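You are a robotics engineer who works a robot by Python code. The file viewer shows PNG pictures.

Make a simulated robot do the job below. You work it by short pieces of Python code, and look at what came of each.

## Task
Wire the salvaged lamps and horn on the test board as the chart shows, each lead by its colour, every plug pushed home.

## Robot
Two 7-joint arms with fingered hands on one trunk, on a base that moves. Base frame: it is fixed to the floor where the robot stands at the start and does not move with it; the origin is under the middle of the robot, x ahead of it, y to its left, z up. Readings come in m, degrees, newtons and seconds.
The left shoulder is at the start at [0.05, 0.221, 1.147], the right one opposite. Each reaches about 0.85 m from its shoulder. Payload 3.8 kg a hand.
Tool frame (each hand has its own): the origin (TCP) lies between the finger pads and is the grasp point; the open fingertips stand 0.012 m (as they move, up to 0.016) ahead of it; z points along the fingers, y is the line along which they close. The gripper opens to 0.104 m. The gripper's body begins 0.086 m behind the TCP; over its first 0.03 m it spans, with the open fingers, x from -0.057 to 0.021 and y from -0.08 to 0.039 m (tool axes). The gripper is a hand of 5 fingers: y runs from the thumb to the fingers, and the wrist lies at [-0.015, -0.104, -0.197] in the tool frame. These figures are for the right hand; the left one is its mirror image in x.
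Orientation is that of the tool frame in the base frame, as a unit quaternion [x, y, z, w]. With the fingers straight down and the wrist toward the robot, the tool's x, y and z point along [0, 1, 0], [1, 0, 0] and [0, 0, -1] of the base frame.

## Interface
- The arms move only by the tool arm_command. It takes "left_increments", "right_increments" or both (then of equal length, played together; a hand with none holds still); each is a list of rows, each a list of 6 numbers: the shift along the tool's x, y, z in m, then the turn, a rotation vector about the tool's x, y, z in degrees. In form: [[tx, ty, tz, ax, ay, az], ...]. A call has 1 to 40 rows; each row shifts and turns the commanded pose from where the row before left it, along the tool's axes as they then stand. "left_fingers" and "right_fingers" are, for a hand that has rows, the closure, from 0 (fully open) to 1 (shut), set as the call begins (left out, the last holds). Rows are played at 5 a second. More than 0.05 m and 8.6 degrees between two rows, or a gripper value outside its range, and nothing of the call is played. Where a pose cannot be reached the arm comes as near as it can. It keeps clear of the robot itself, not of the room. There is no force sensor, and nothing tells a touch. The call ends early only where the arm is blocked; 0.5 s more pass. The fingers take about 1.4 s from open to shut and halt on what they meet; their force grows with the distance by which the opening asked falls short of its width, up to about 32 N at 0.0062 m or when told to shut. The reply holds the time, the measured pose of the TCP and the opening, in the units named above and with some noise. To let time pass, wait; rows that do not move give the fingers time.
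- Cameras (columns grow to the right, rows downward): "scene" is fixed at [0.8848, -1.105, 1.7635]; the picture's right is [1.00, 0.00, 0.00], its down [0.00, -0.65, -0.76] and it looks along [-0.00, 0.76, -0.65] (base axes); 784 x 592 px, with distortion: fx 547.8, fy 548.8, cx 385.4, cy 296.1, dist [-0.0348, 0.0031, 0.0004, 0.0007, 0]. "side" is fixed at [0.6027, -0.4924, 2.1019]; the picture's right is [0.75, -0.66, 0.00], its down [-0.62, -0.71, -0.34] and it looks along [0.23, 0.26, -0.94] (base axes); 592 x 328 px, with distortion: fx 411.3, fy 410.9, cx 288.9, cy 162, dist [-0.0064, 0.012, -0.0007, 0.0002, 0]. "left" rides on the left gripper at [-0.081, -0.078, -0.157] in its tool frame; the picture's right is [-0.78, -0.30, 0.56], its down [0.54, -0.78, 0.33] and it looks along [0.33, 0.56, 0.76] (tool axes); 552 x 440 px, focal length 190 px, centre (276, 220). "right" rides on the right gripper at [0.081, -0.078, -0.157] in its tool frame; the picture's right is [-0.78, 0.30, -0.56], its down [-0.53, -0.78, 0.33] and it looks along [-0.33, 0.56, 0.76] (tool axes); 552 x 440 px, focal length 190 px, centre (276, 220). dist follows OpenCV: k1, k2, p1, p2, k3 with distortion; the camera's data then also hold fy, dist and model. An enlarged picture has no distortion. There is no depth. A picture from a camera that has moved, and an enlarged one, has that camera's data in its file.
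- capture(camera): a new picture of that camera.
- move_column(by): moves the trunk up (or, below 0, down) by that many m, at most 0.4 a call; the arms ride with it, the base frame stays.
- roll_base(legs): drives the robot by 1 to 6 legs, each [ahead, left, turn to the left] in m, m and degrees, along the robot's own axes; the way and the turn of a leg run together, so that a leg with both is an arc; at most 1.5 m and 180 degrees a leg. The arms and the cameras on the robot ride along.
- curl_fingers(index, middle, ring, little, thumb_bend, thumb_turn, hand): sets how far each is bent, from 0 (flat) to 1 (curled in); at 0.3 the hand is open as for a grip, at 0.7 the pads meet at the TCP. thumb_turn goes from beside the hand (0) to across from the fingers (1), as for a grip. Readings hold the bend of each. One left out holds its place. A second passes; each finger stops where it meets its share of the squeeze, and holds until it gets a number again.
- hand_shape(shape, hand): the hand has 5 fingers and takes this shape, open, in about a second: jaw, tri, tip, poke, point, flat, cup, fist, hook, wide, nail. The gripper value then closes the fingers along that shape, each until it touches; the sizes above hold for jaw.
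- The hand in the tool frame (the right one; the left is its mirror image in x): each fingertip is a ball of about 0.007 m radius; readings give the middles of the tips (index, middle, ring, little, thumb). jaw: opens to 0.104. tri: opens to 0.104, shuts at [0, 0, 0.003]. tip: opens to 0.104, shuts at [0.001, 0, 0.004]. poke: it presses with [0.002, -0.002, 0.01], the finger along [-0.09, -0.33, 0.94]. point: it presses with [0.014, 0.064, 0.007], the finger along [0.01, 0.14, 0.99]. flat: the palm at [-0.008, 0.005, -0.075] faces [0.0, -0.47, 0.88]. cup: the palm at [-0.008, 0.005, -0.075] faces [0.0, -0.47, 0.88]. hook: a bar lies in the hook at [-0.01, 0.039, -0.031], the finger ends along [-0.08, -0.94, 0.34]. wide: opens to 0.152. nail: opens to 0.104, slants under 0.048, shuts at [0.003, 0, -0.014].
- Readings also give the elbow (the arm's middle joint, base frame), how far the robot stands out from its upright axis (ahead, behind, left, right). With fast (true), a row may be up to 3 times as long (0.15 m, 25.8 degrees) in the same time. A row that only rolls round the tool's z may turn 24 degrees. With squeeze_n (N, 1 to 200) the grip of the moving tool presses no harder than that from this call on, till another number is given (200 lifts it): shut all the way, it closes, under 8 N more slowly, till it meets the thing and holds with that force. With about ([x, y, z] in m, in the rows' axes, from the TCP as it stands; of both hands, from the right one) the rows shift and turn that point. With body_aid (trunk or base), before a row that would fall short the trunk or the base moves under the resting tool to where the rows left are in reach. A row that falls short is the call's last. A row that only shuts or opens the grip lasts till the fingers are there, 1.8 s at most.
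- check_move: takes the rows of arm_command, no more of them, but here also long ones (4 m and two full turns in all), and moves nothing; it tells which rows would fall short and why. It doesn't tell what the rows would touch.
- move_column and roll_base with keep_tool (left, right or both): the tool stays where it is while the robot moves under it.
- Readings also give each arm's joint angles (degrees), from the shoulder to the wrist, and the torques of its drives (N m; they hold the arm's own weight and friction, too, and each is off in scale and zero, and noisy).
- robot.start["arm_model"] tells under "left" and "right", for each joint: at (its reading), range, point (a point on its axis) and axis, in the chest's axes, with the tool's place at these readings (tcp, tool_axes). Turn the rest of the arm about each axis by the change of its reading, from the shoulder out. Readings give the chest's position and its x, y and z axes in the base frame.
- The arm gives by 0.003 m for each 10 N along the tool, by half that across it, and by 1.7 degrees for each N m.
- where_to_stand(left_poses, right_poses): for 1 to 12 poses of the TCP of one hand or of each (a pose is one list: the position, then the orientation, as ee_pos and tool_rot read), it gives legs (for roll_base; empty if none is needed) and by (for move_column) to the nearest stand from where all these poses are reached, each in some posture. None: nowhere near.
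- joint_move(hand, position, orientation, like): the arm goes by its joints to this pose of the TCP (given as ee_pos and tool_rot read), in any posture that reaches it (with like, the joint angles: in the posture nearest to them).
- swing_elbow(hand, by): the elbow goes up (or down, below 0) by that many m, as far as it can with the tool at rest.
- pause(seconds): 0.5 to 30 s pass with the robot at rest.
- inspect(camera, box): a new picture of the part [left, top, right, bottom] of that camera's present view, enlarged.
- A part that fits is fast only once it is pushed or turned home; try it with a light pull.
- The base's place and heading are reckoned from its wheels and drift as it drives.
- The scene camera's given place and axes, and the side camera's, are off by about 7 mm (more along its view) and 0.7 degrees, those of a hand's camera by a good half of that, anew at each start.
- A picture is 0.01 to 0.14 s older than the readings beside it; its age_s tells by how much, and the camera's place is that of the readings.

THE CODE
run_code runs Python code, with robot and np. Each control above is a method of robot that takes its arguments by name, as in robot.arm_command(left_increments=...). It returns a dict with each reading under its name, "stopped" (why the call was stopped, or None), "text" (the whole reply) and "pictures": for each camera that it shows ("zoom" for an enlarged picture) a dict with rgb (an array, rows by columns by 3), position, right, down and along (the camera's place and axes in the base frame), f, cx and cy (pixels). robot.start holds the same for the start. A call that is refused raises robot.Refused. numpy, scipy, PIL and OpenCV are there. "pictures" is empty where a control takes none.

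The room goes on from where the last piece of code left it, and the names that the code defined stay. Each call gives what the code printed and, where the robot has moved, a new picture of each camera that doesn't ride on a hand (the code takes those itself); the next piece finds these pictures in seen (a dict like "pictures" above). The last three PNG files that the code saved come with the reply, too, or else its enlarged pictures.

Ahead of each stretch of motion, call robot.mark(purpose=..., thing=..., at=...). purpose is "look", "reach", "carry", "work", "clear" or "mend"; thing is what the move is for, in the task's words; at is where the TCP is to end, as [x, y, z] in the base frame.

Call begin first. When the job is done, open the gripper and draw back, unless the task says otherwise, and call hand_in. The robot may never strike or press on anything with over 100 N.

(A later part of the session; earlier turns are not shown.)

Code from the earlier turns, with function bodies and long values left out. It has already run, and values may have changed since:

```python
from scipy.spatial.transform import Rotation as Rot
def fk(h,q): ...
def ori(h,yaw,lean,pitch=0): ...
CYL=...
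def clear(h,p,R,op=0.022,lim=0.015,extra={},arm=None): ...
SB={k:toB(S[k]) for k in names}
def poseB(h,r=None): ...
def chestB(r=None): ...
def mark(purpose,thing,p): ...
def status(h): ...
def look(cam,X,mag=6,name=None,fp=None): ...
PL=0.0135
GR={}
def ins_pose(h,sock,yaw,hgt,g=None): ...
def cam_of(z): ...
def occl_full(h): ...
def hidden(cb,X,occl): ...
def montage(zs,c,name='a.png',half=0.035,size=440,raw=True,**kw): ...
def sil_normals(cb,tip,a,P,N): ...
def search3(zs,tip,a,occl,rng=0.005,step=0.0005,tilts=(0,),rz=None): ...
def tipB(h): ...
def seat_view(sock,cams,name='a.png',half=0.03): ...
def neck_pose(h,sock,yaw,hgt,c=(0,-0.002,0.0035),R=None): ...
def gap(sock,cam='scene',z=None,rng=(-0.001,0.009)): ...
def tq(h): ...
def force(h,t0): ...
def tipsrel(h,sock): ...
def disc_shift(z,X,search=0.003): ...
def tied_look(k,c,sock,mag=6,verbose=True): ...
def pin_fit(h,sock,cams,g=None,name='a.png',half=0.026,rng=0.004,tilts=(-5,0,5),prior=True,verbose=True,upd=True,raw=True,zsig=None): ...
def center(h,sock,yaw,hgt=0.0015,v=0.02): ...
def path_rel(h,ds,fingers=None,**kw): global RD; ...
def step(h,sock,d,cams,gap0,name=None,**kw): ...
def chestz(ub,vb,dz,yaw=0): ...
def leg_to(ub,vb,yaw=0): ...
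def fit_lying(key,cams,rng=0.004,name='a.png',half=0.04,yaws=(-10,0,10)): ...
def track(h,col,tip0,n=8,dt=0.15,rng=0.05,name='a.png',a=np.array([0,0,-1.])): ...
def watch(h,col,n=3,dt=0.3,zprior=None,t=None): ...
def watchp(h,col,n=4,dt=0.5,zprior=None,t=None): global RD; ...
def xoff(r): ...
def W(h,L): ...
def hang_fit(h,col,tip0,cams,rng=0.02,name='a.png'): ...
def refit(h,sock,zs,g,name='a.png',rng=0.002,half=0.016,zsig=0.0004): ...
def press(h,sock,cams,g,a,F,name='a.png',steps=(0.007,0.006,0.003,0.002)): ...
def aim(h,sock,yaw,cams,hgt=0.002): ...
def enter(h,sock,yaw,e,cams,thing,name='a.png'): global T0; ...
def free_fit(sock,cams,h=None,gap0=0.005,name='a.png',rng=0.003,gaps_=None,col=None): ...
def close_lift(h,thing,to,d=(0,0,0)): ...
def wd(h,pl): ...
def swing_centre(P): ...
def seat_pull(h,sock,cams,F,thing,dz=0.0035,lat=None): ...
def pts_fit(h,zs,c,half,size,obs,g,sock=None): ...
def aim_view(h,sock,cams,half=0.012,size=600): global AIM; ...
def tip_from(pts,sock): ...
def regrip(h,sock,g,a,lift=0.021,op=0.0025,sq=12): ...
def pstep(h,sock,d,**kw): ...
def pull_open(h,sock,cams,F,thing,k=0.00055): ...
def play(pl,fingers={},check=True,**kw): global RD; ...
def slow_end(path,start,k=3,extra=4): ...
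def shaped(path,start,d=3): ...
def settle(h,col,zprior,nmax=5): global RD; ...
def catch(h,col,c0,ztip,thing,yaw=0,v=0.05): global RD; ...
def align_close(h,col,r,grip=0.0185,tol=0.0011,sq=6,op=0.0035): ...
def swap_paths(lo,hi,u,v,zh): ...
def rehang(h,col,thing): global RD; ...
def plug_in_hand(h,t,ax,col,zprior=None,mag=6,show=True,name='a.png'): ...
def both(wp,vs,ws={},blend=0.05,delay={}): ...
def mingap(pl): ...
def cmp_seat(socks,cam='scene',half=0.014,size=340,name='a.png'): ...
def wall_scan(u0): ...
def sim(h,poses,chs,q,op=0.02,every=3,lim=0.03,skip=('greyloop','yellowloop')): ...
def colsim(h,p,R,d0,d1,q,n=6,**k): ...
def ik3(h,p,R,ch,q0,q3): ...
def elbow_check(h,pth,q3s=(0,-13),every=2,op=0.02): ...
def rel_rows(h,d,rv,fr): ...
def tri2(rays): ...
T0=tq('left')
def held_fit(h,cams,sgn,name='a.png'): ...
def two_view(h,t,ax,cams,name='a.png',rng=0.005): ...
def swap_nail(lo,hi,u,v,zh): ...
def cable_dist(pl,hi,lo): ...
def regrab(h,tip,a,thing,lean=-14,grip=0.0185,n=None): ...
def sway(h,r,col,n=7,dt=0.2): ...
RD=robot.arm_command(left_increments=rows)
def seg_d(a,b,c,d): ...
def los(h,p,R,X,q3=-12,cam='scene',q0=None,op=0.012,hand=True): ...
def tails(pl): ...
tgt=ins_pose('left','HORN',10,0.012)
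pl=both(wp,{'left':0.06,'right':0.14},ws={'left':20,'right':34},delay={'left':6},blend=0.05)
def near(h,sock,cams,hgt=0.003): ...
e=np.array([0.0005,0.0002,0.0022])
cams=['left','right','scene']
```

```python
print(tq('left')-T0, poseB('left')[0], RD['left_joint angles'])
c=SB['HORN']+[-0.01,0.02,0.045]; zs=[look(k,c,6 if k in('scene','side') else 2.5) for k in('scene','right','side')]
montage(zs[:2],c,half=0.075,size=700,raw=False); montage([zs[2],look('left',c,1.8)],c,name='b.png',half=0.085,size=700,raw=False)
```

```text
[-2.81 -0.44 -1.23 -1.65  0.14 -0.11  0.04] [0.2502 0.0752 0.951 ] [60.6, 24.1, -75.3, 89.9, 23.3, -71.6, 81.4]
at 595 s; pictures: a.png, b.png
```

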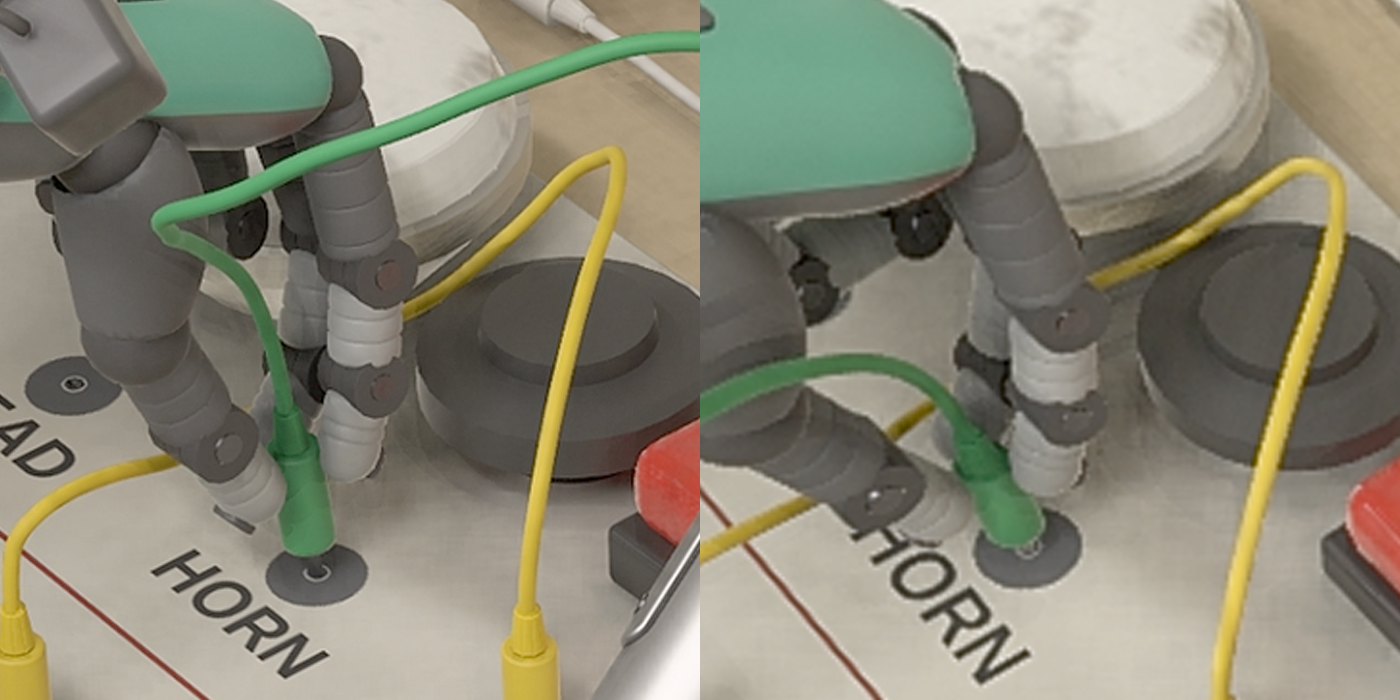

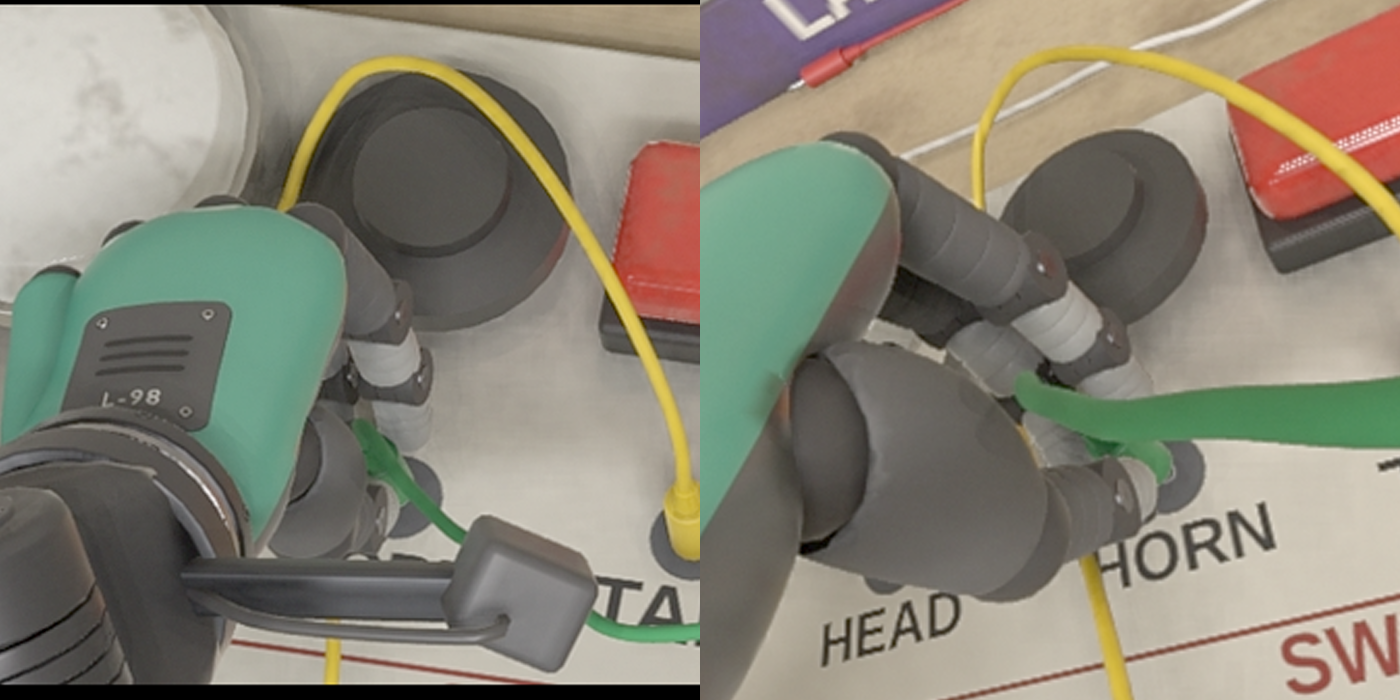

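```python
def wrench(h,t0):
    c_,Rc=chestB(); pp,RR,P,A=fk(h,RD[h+'_joint angles']); J=np.c_[np.cross(A,pp-P),A]; w=np.array([1,1,1,1,4,4,4.])
    x=np.linalg.lstsq(J*w[:,None],-(tq(h)-t0)*w,rcond=None)[0]; F,M=Rc@x[:3],Rc@x[3:]; return F,M,np.cross(F,M)/(F@F)
print([np.round(x,3) for x in wrench('left',T0)])
p,R=poseB('left'); print(clear('left',p,R,0.012,lim=0.025))
for nm,t in (('ringPIP',[.031,.029,-.034]),('litPIP',[.046,.02,-.044]),('midPIP',[.012,.041,-.032])): X=p+R@np.array(t); print(nm,X.round(4),'from lamp axis %.4f'%np.hypot(X[0]-0.162,X[1]-0.15))
c2=np.array([0.2,0.115,0.962]); zs=[look(k,c2,6 if k in('scene','side') else 4) for k in('scene','right')]
montage(zs,c2,half=0.04,size=650,raw=False,balls=[p+R@np.array(t) for t in([.031,.029,-.034],[.046,.02,-.044])])
```

```text
[array([-4.106, -4.725,  6.836]), array([ 0.184, -0.569, -0.469]), array([ 0.071, -0.008,  0.037])]
[(17, 'ring', 'head'), (20, 'idx', 'horn'), (20, 'idxtip', 'horn'), (21, 'mid', 'head'), (23, 'lit', 'head')]
ringPIP [0.21   0.0951 0.9817] from lamp axis 0.0729
litPIP [0.1955 0.0828 0.9885] from lamp axis 0.0751
midPIP [0.2267 0.1101 0.9837] from lamp axis 0.0760
at 595 s; pictures: a.png
```

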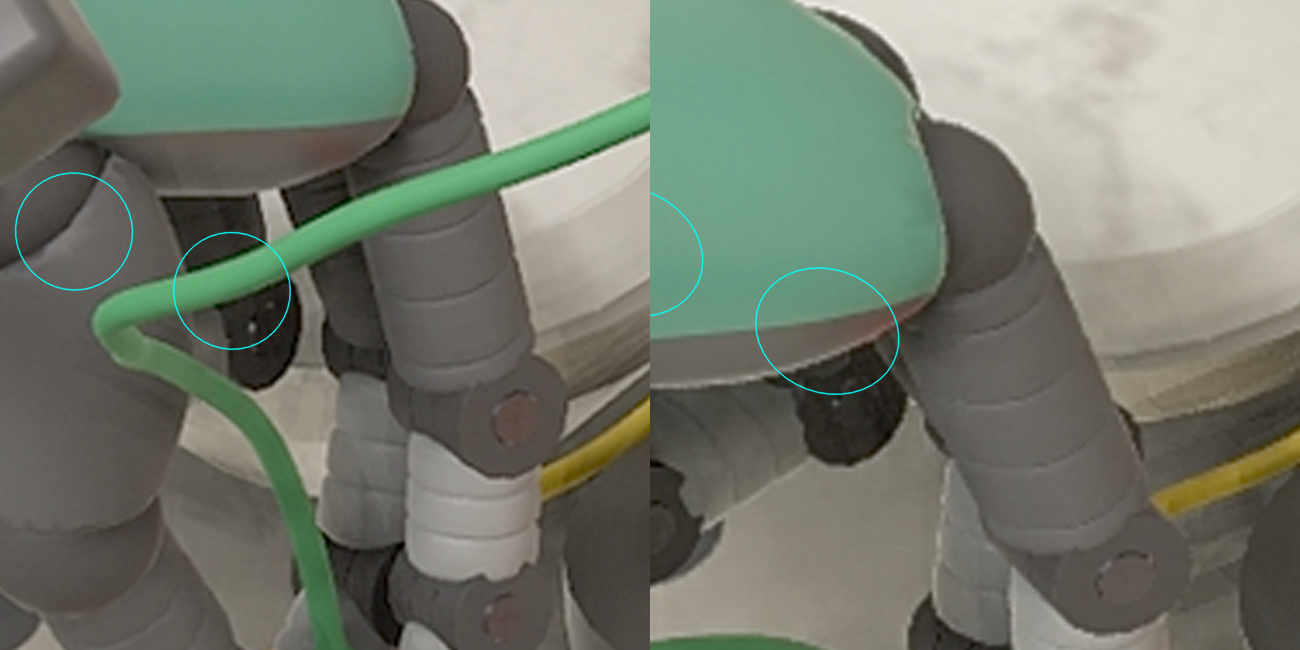

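```python
g,a,F=step('left','HORN',[0.0006,0.0010,-0.007],cams,0.006,name='a.png',fingers=1,squeeze_n=10)
print(RD['left_fingertips'])
```

```text
moved [ 2.1  1.3 -7.8] F [-1.4 -2.5  8.4] [[6.9, 9.5, 26.2], [-10.5, -4.4, 26.6], [-0.1, -9.6, 26.2]]
left shift [-0.5  0.2] 52; right shift [-1.2  1.8] 59; fit n [14, 15, 16] inl 0.96
HORN gap 6.0 mm (search 6.5) lean (u,v) deg [-1.1  1.8]
[[-0.0102, 0.0108, 0.005], [0.0089, 0.0003, 0.0005], [0.0255, -0.0062, -0.0633], [0.0356, -0.0072, -0.0688], [-0.0003, -0.0067, 0.0019]]
at 597 s; pictures: scene, side, a.png
```

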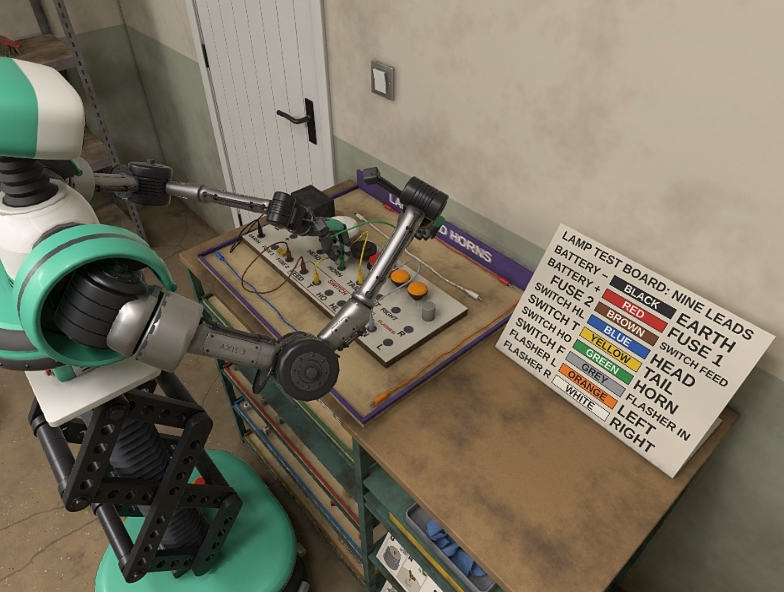

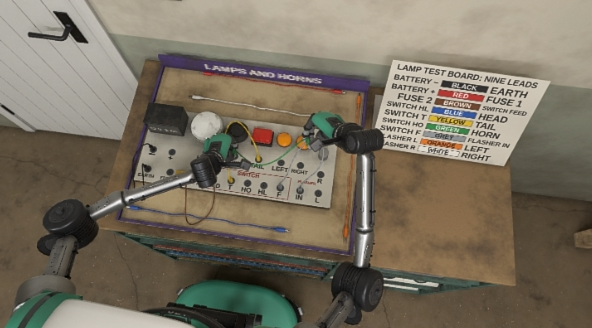

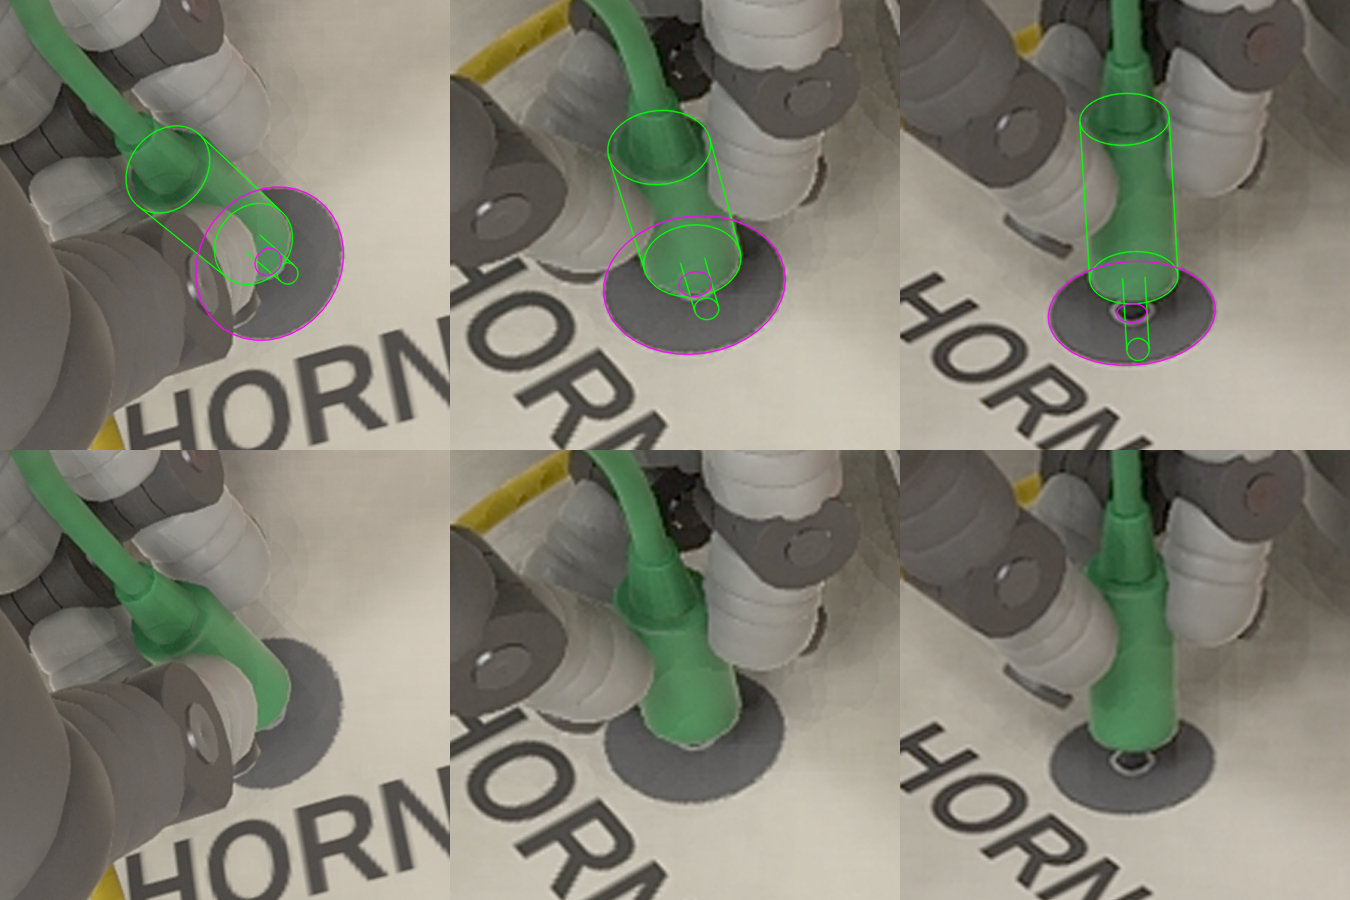

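```python
g,a,F=step('left','HORN',[0.0003,-0.0006,-0.0065],cams,0.003,name='a.png')
print(RD['left_fingertips'])
```

```text
moved [ 0.3 -0.1 -1.7] F [-2.9 -5.6 15.6] [[6.7, 10.4, 24.9], [-10.2, -4.5, 24.9], [0.3, -9.7, 24.5]]
left shift [-0.1 -1. ] 49; right shift [-0.1  0.1] 57; fit n [16, 18, 16] inl 0.90
HORN gap 4.5 mm (search 5.0) lean (u,v) deg [ 1.1 -1.2]
[[-0.0099, 0.0119, 0.0047], [0.0089, 0.0003, 0.0005], [0.0247, -0.0048, -0.0653], [0.0369, -0.0058, -0.0697], [-0.0003, -0.0067, 0.0019]]
at 598 s; pictures: scene, side, a.png
```

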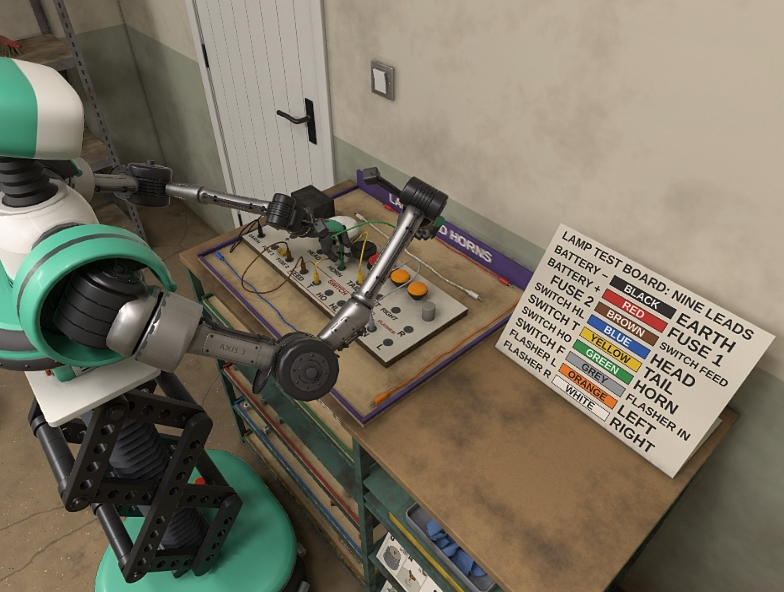

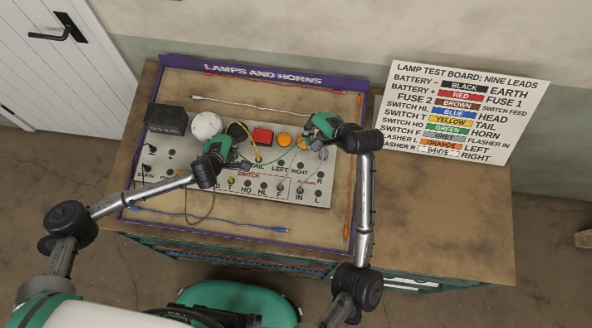

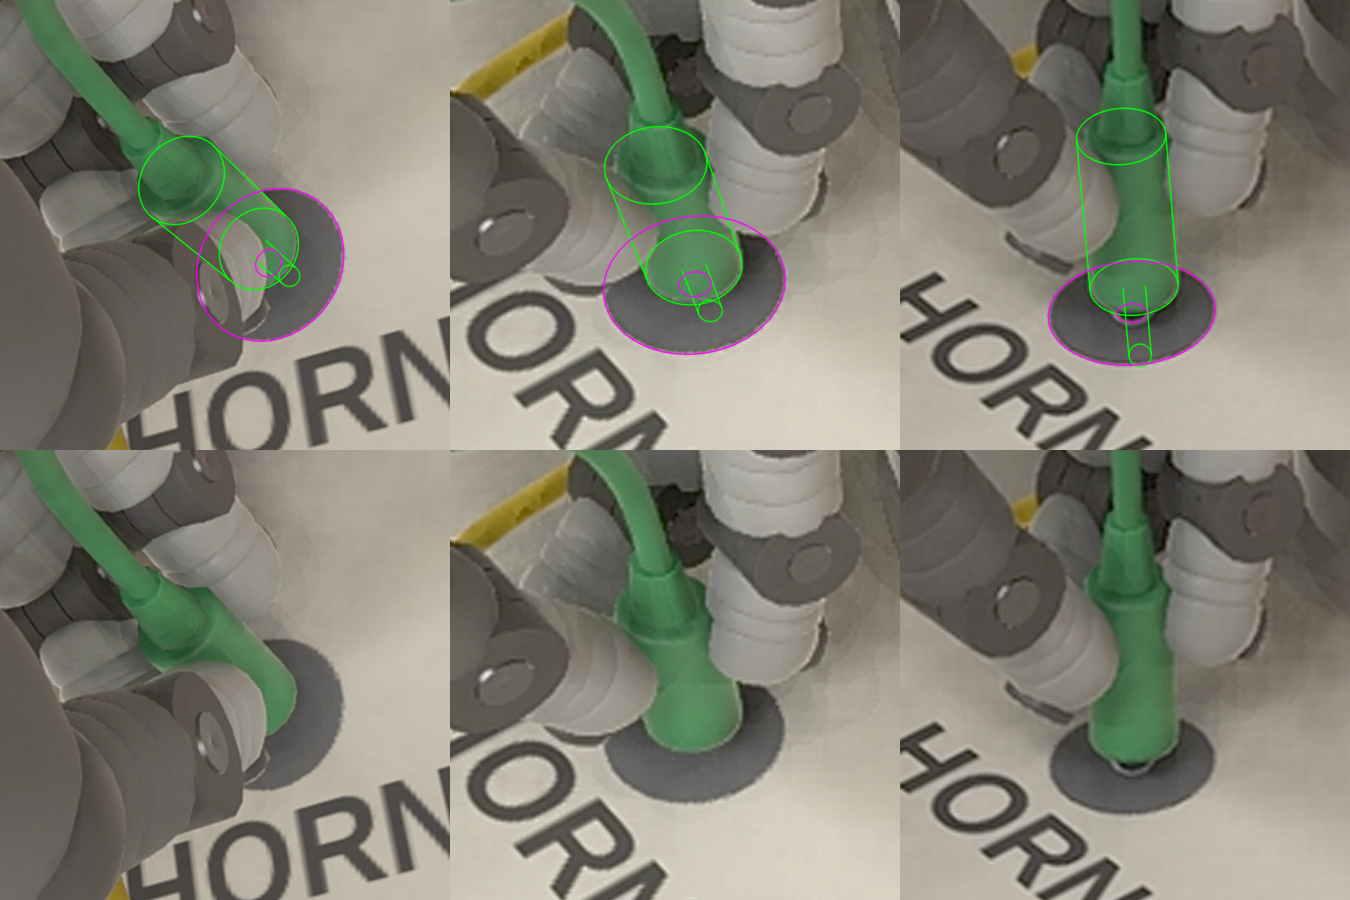

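```python
g,a,F=step('left','HORN',[-0.0008,-0.0016,-0.0035],cams,0.002,name='a.png')
print(RD['left_fingertips'])
```

```text
moved [ 0.  -1.8 -4.7] F [-0.5 -1.4 12.4] [[6.7, 8.5, 20.1], [-10.1, -6.4, 20.2], [-1.1, -11.1, 19.3]]
left shift [-0.1 -1. ] 44; right shift [-2.3  1.3] 45; fit n [11, 10, 15] inl 0.93
HORN gap 1.5 mm (search 2.0) lean (u,v) deg [ 4.7 -5.7]
[[-0.0099, 0.0119, 0.0047], [0.0089, 0.0003, 0.0005], [0.0247, -0.0048, -0.0653], [0.0369, -0.0058, -0.0697], [0.001, -0.006, 0.0022]]
at 598 s; pictures: scene, side, a.png
```

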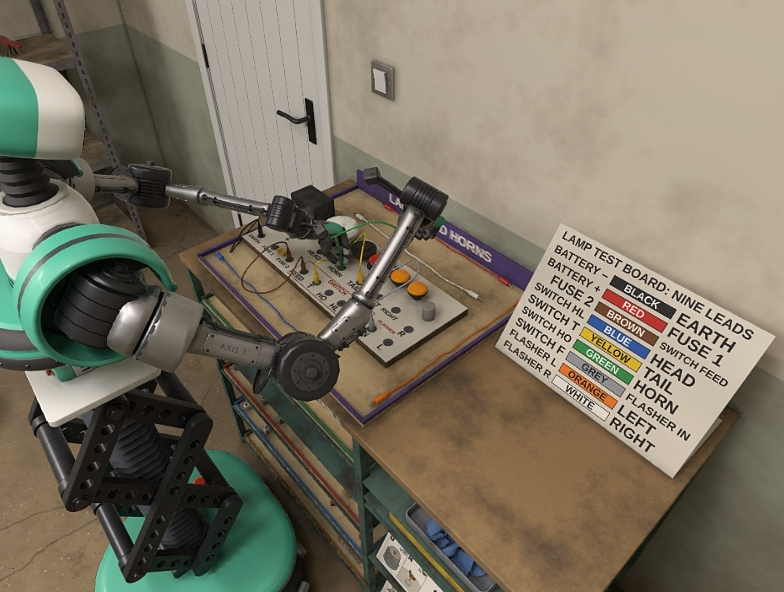

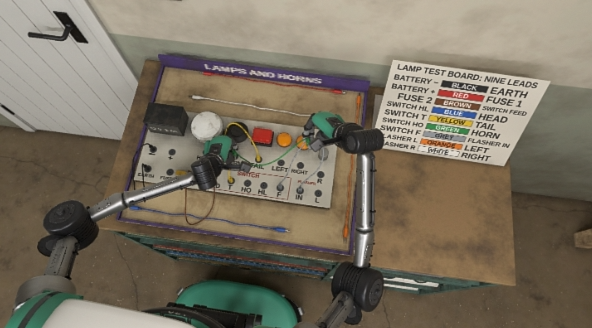

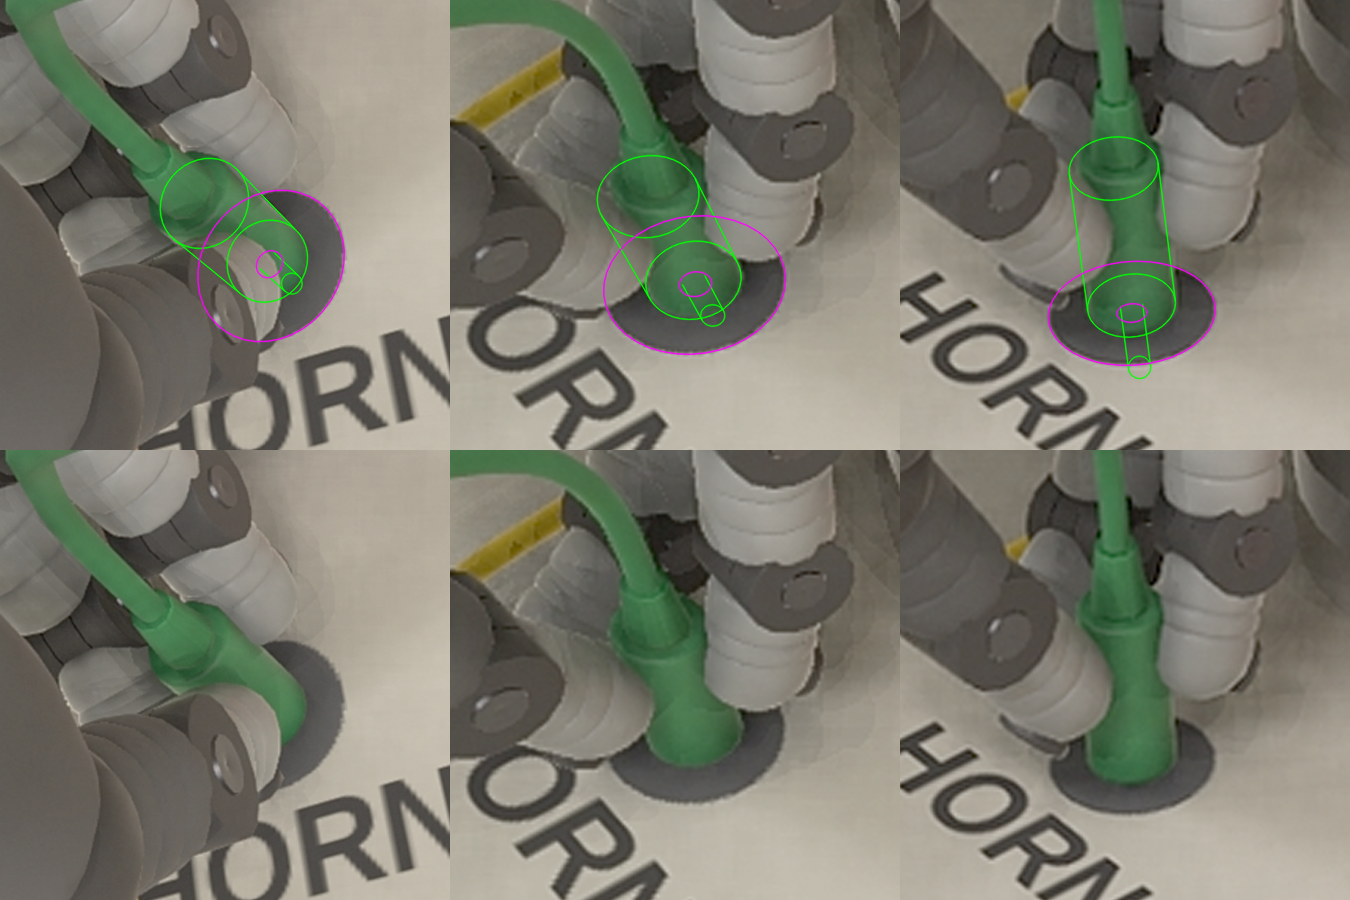

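```python
F=pstep('left','HORN',[0.0,-0.0004,-0.003]); cmp_seat(['HORN','TAIL','T'],size=400)
```

```text
cmd [ 0.  -0.4 -3. ] moved [ 0.7 -0.2 -1.9] F [-1.5 -3.4 16.2] [[7.5, 8.3, 18.2], [-9.4, -6.6, 18.3], [-0.3, -11.3, 17.4]] [ 0.0119  0.0003 -0.006 ]
at 599 s; pictures: scene, side, a.png
```

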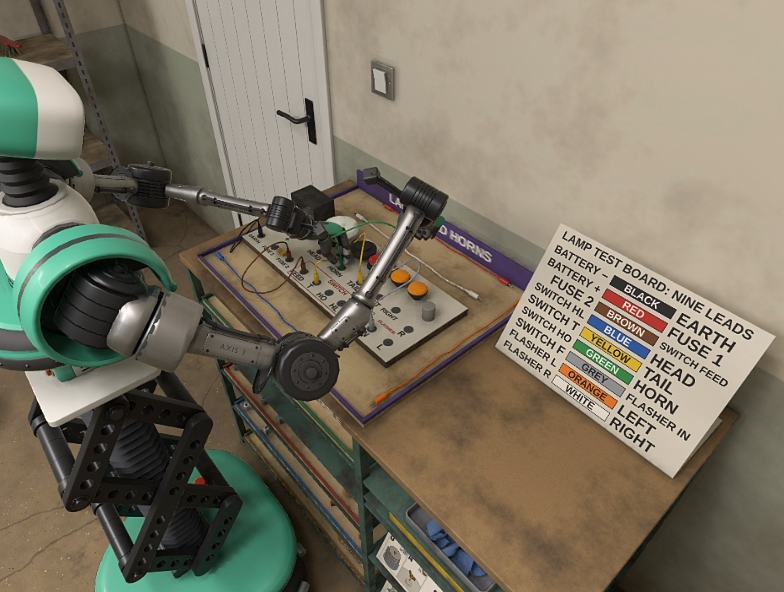

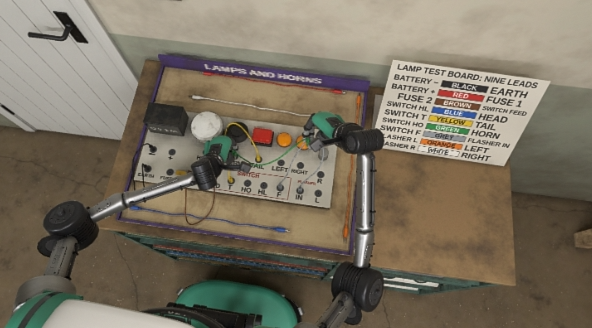

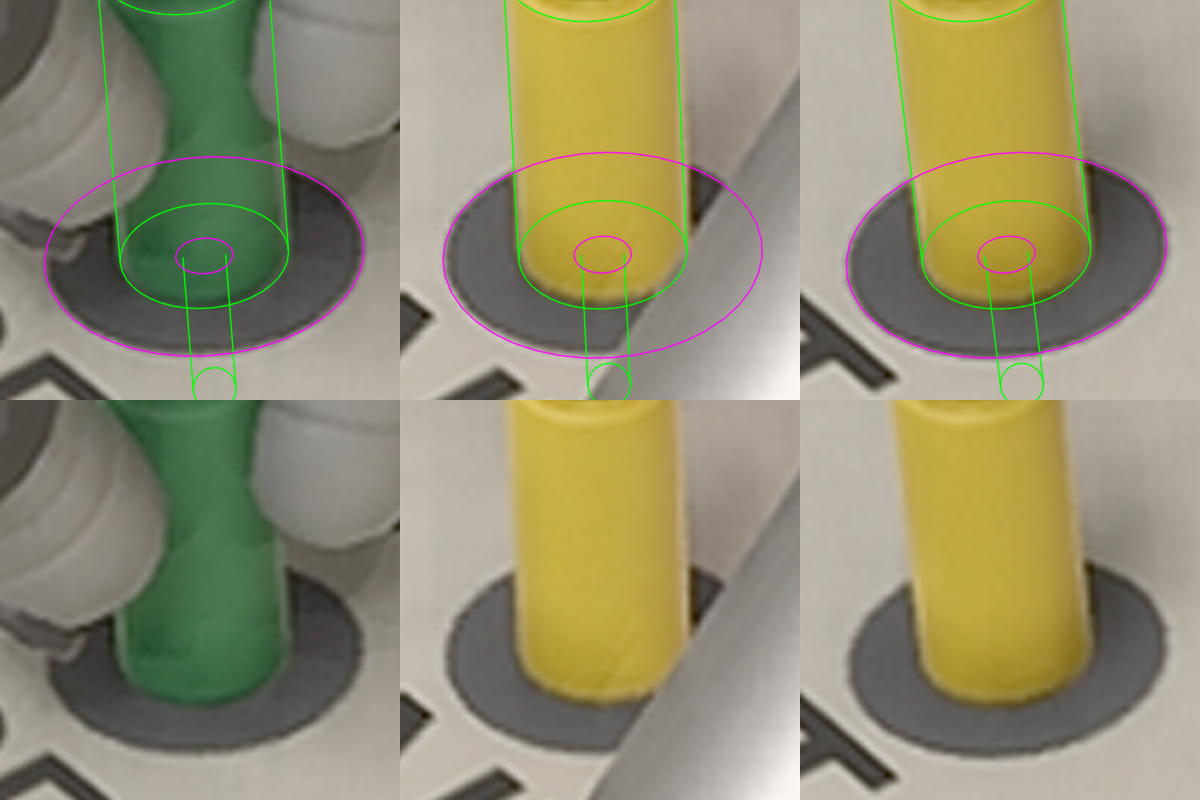

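```python
g,a=pull_open('left','HORN',cams,F,'green lead plug in HORN',k=0.00052)
tgt=ins_pose('right','HO',0,0.013)
for yaw in(-15,0,15,30,45):
    pp,RR=ins_pose('right','HO',yaw,-PL); print(yaw,[c for c in clear('right',pp,RR,0.012,lim=0.02) if c[2]!='board'],[los('right',*ins_pose('right','HO',yaw,0.003),SB['HO']+[0,0,0.006],q3) for q3 in(-15,-35)])
```

```text
pull [ 2.4  3.3 -2.9] [[5.6, 9.7, 19.7], [-10.2, -6.1, 19.6], [-1.8, -11.8, 19.5]]
0.0277
left shift [ 0.3 -0.2] 69; right shift [-0.3  1. ] 70; fit n [25, 31, 26] inl 0.92
HORN gap -0.4 mm (search 0.0) lean (u,v) deg [-0.1 -0.2]
-15 [] [(11, 4), (11, 4)]
0 [] [(13, 4), (13, 4)]
15 [] [(10, 4), (10, 4)]
30 [] [(8, 4), (-5, 0)]
45 [(16, 'lit', 'plugTAIL'), (19, 'ring', 'plugTAIL')] [(-9, 0), (-23, 0)]
at 601 s; pictures: scene, side, a.png
```

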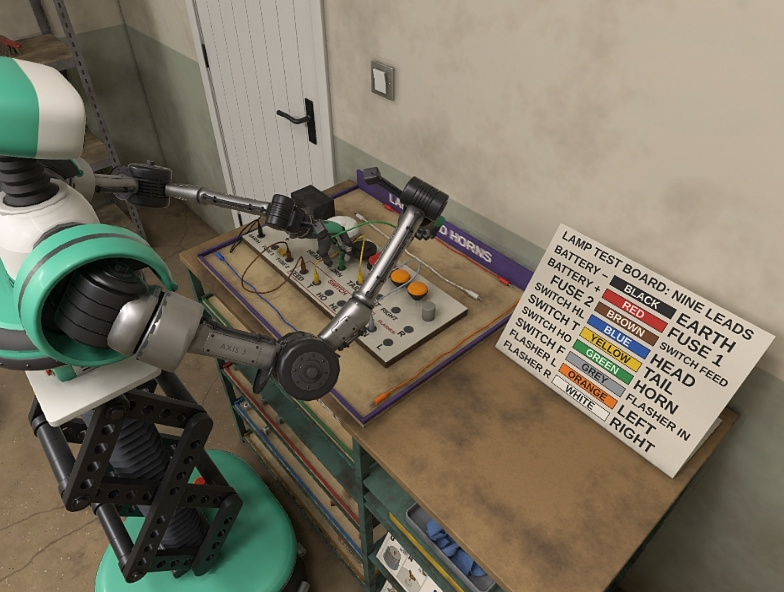

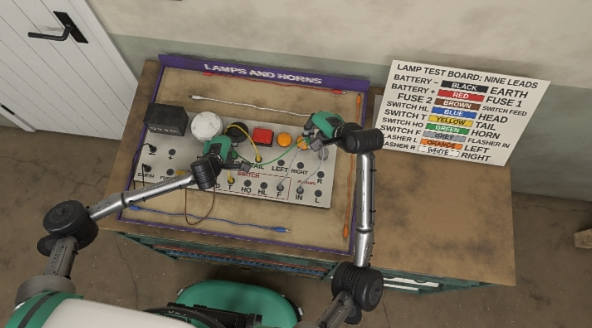

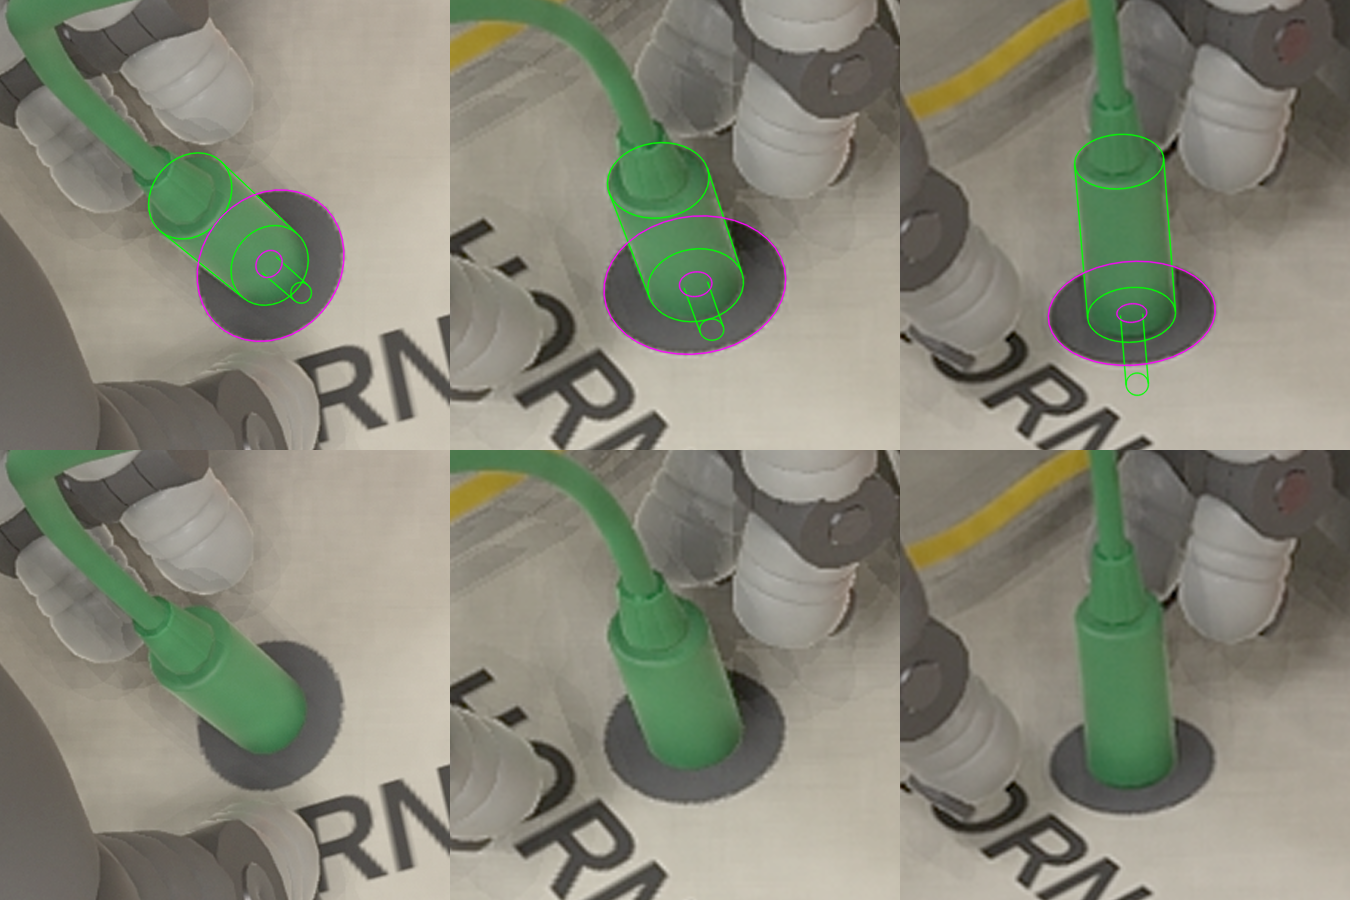

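```python
CYL['plugHORN']=(SB['HORN'][0],SB['HORN'][1],0.006,0.951)
pl0,Rl0=poseB('left'); tgt=ins_pose('right','HO',5,0.013)
wp={'left':[(pl0+[-0.006,-0.002,0.05],Rl0),(pl0+[-0.02,-0.01,0.125],ori('left',8,0)),(np.array([0.18,0.04,1.11]),ori('left',4,-14)),(np.array([0.12,0.015,1.095]),ori('left',0,-25))],
    'right':[(np.array([0.395,0.035,1.10]),ori('right',15,-4)),(tgt[0]+[0.006,0.002,0.06],tgt[1]),tgt]}
pl=both(wp,{'left':0.10,'right':0.085},ws={'left':30,'right':30},delay={'right':7},blend=0.04); print(len(pl['left'])); m=mingap(pl)
for h in pl: print(h,[clear(h,*x,0.028 if h=='left' else 0.012,lim=0.012) for x in pl[h][2::3]])
if m>0.05:
    mark('carry','green lead plug to HO',tgt[0]); print(play(pl)); status('left'); status('right')
    cams=['right','left','scene']
    tip,a,zs=pin_fit('right','HO',cams,rng=0.005,tilts=(-12,-8,-4,0,4,8,12))
```

```text
25
min gap 0.136 dist [0.29, 0.28, 0.26, 0.26, 0.26, 0.26, 0.26, 0.26, 0.24, 0.22, 0.22, 0.23, 0.23]
left [[(11, 'idxtip', 'plugHORN')], [], [], [], [], [], [], []]
right [[], [], [], [], [], [], [], []]
True
left p [0.1211 0.0165 1.0958] q [56.9, 59.6, -51.9, 115.6, 62.2, -62.6, 59.6] elb [-0.199 -0.318  1.2  ] op 0.0276 tips [-0.0093, 0.0211, 0.0043] [0.0006, -0.0218, 0.0035] stop None
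right p [0.3099 0.0021 0.9619] q [24.3, 24.9, -35.1, 111.2, 21.9, -72.2, 43.8] elb [ 0.591 -0.346  1.038] op 0.0028 tips [0.0099, 0.0078, 0.0056] [-0.0009, -0.0124, 0.0031] stop None
right [-0.8 -0.1] 52; left [-1.1 -0.2] 77; fit n [16, 17, 27] inl 0.88
right tip [-9.5 -0.9 34.2] axis [-0.365  0.031  0.93 ] tilt 21.5 at tips xy [ 2.6 -1.9] grip from front 19.5 | board tip [0.3092 0.003  0.9264] axis [ 0.077  0.088 -0.993]
  pin - socket (mm) [-0.12  3.1  11.74] lean (u,v) [-4.4 -5. ]
at 607 s; pictures: scene, side, a.png
```

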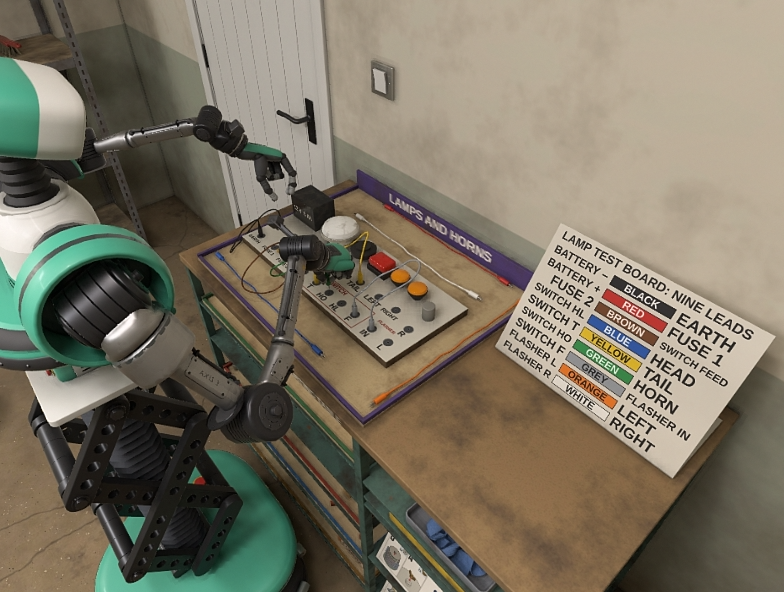

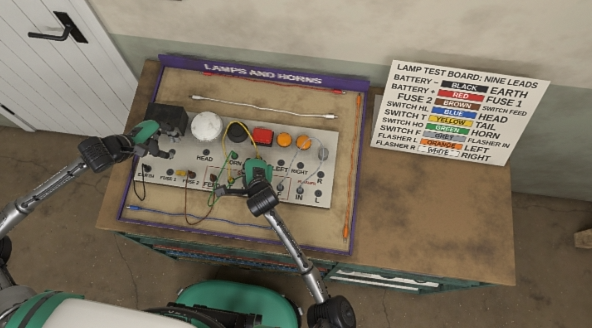

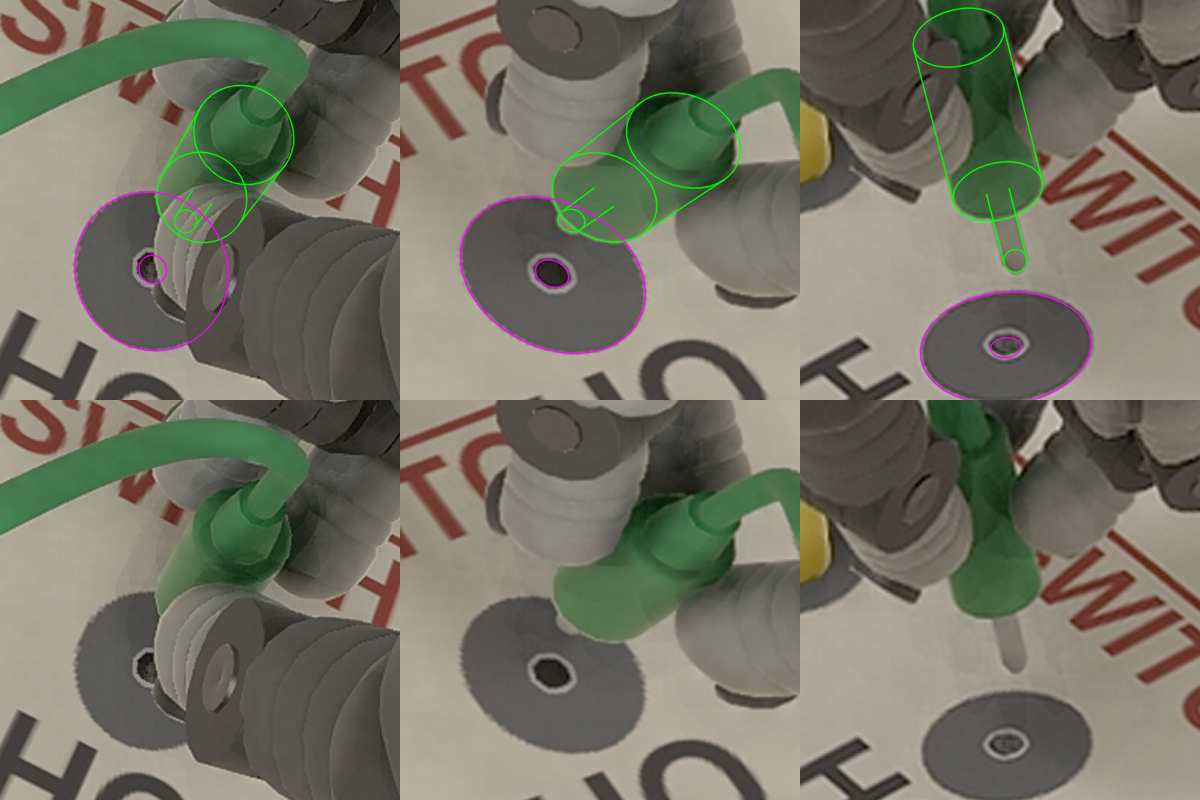

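```python
print([c for c in clear('right',*ins_pose('right','HO',5,-PL),0.012,lim=0.025)])
e=near('right','HO',cams)
```

```text
[(11, 'idxtip', 'board'), (12, 'thtip', 'board'), (23, 'mid', 'plugTAIL'), (25, 'idx', 'board')]
right [-0.6 -0. ] 66; left [-1.1 -0.3] 72; fit n [18, 15, 22] inl 0.92
  pin - socket (mm) [-0.94  0.09  3.2 ] lean (u,v) [-0.   0.2] in tool [-9.9 -0.5 35.7]
at 608 s; pictures: scene, side, a.png
```

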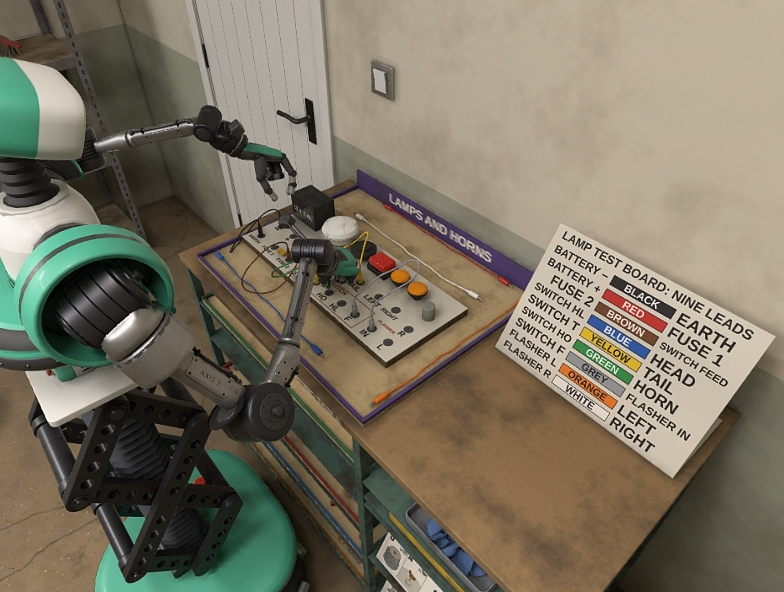

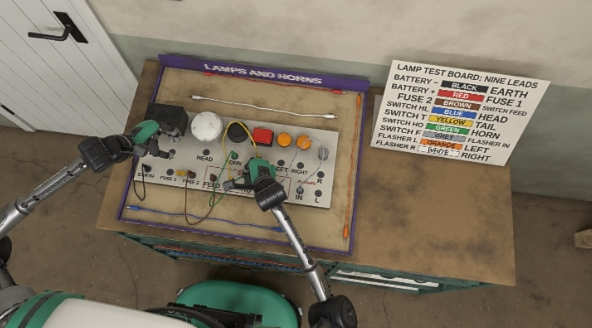

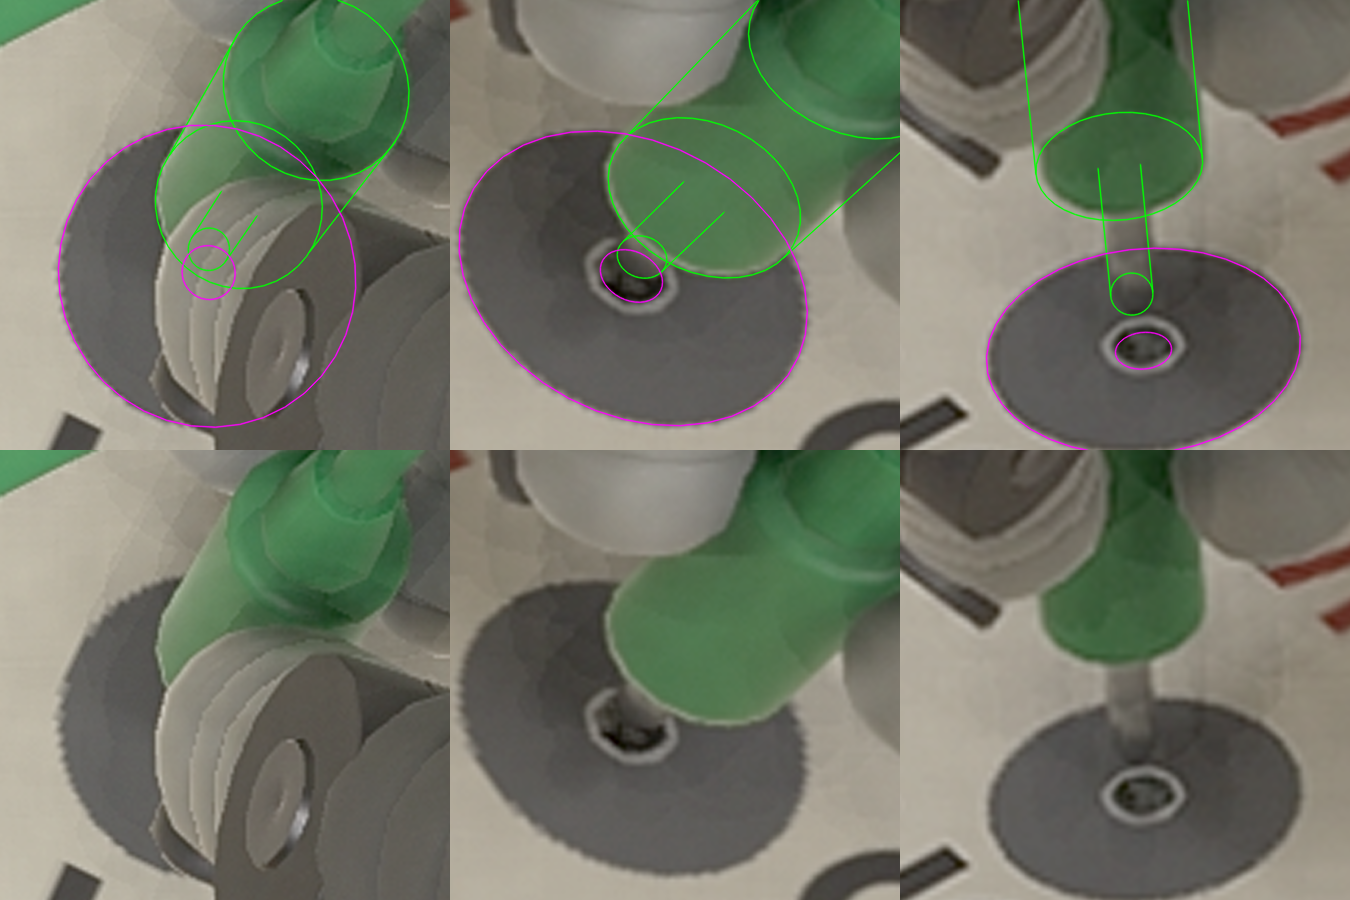

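```python
e=np.array([-0.0008,0.0002,0.0032])
g,a,F=enter('right','HO',5,e,cams,'green lead plug into HO',name='b.png'); print(RD['right_fingertips'])
if g<0.0112 and np.degrees(np.linalg.norm(a[:2]))<6:
    g,a,F=step('right','HO',np.r_[np.clip(a[:2]*0.012,-0.001,0.001),-0.0075],cams,0.005,name='a.png',fingers=1,squeeze_n=10); print(RD['right_fingertips'])
```

```text
F [ 2.  -0.5  3.3] [[-8.2, 9.5, 28.2], [10.4, 8.6, 22.8], [4.3, -9.8, 27.2]]
right shift [-1.3 -0.2] 36; left shift [-1.1 -0.3] 60; fit n [20, 15, 17] inl 0.94
HO gap 9.1 mm (search 9.0) lean (u,v) deg [-0.5  1.3]
[[0.0099, 0.0078, 0.0056], [-0.0093, 0.0056, 0.0039], [-0.0244, -0.0062, -0.0576], [-0.036, -0.0078, -0.0634], [-0.0009, -0.0124, 0.0031]]
moved [ 0.9 -0.1 -4.5] F [0.9 2.  5.1] [[-6.0, 8.5, 24.8], [10.1, 8.5, 18.7], [4.3, -9.0, 22.9]]
right shift [-1.2  0.2] 36; left shift [-1.2 -0.6] 52; fit n [17, 11, 15] inl 0.94
HO gap 5.3 mm (search 5.0) lean (u,v) deg [-0.1  3.2]
[[0.0091, 0.0067, 0.0042], [-0.0081, 0.0057, 0.0039], [-0.0252, -0.0064, -0.0633], [-0.0362, -0.008, -0.0679], [-0.0002, -0.0115, 0.0032]]
at 610 s; pictures: scene, side, b.png, a.png
```

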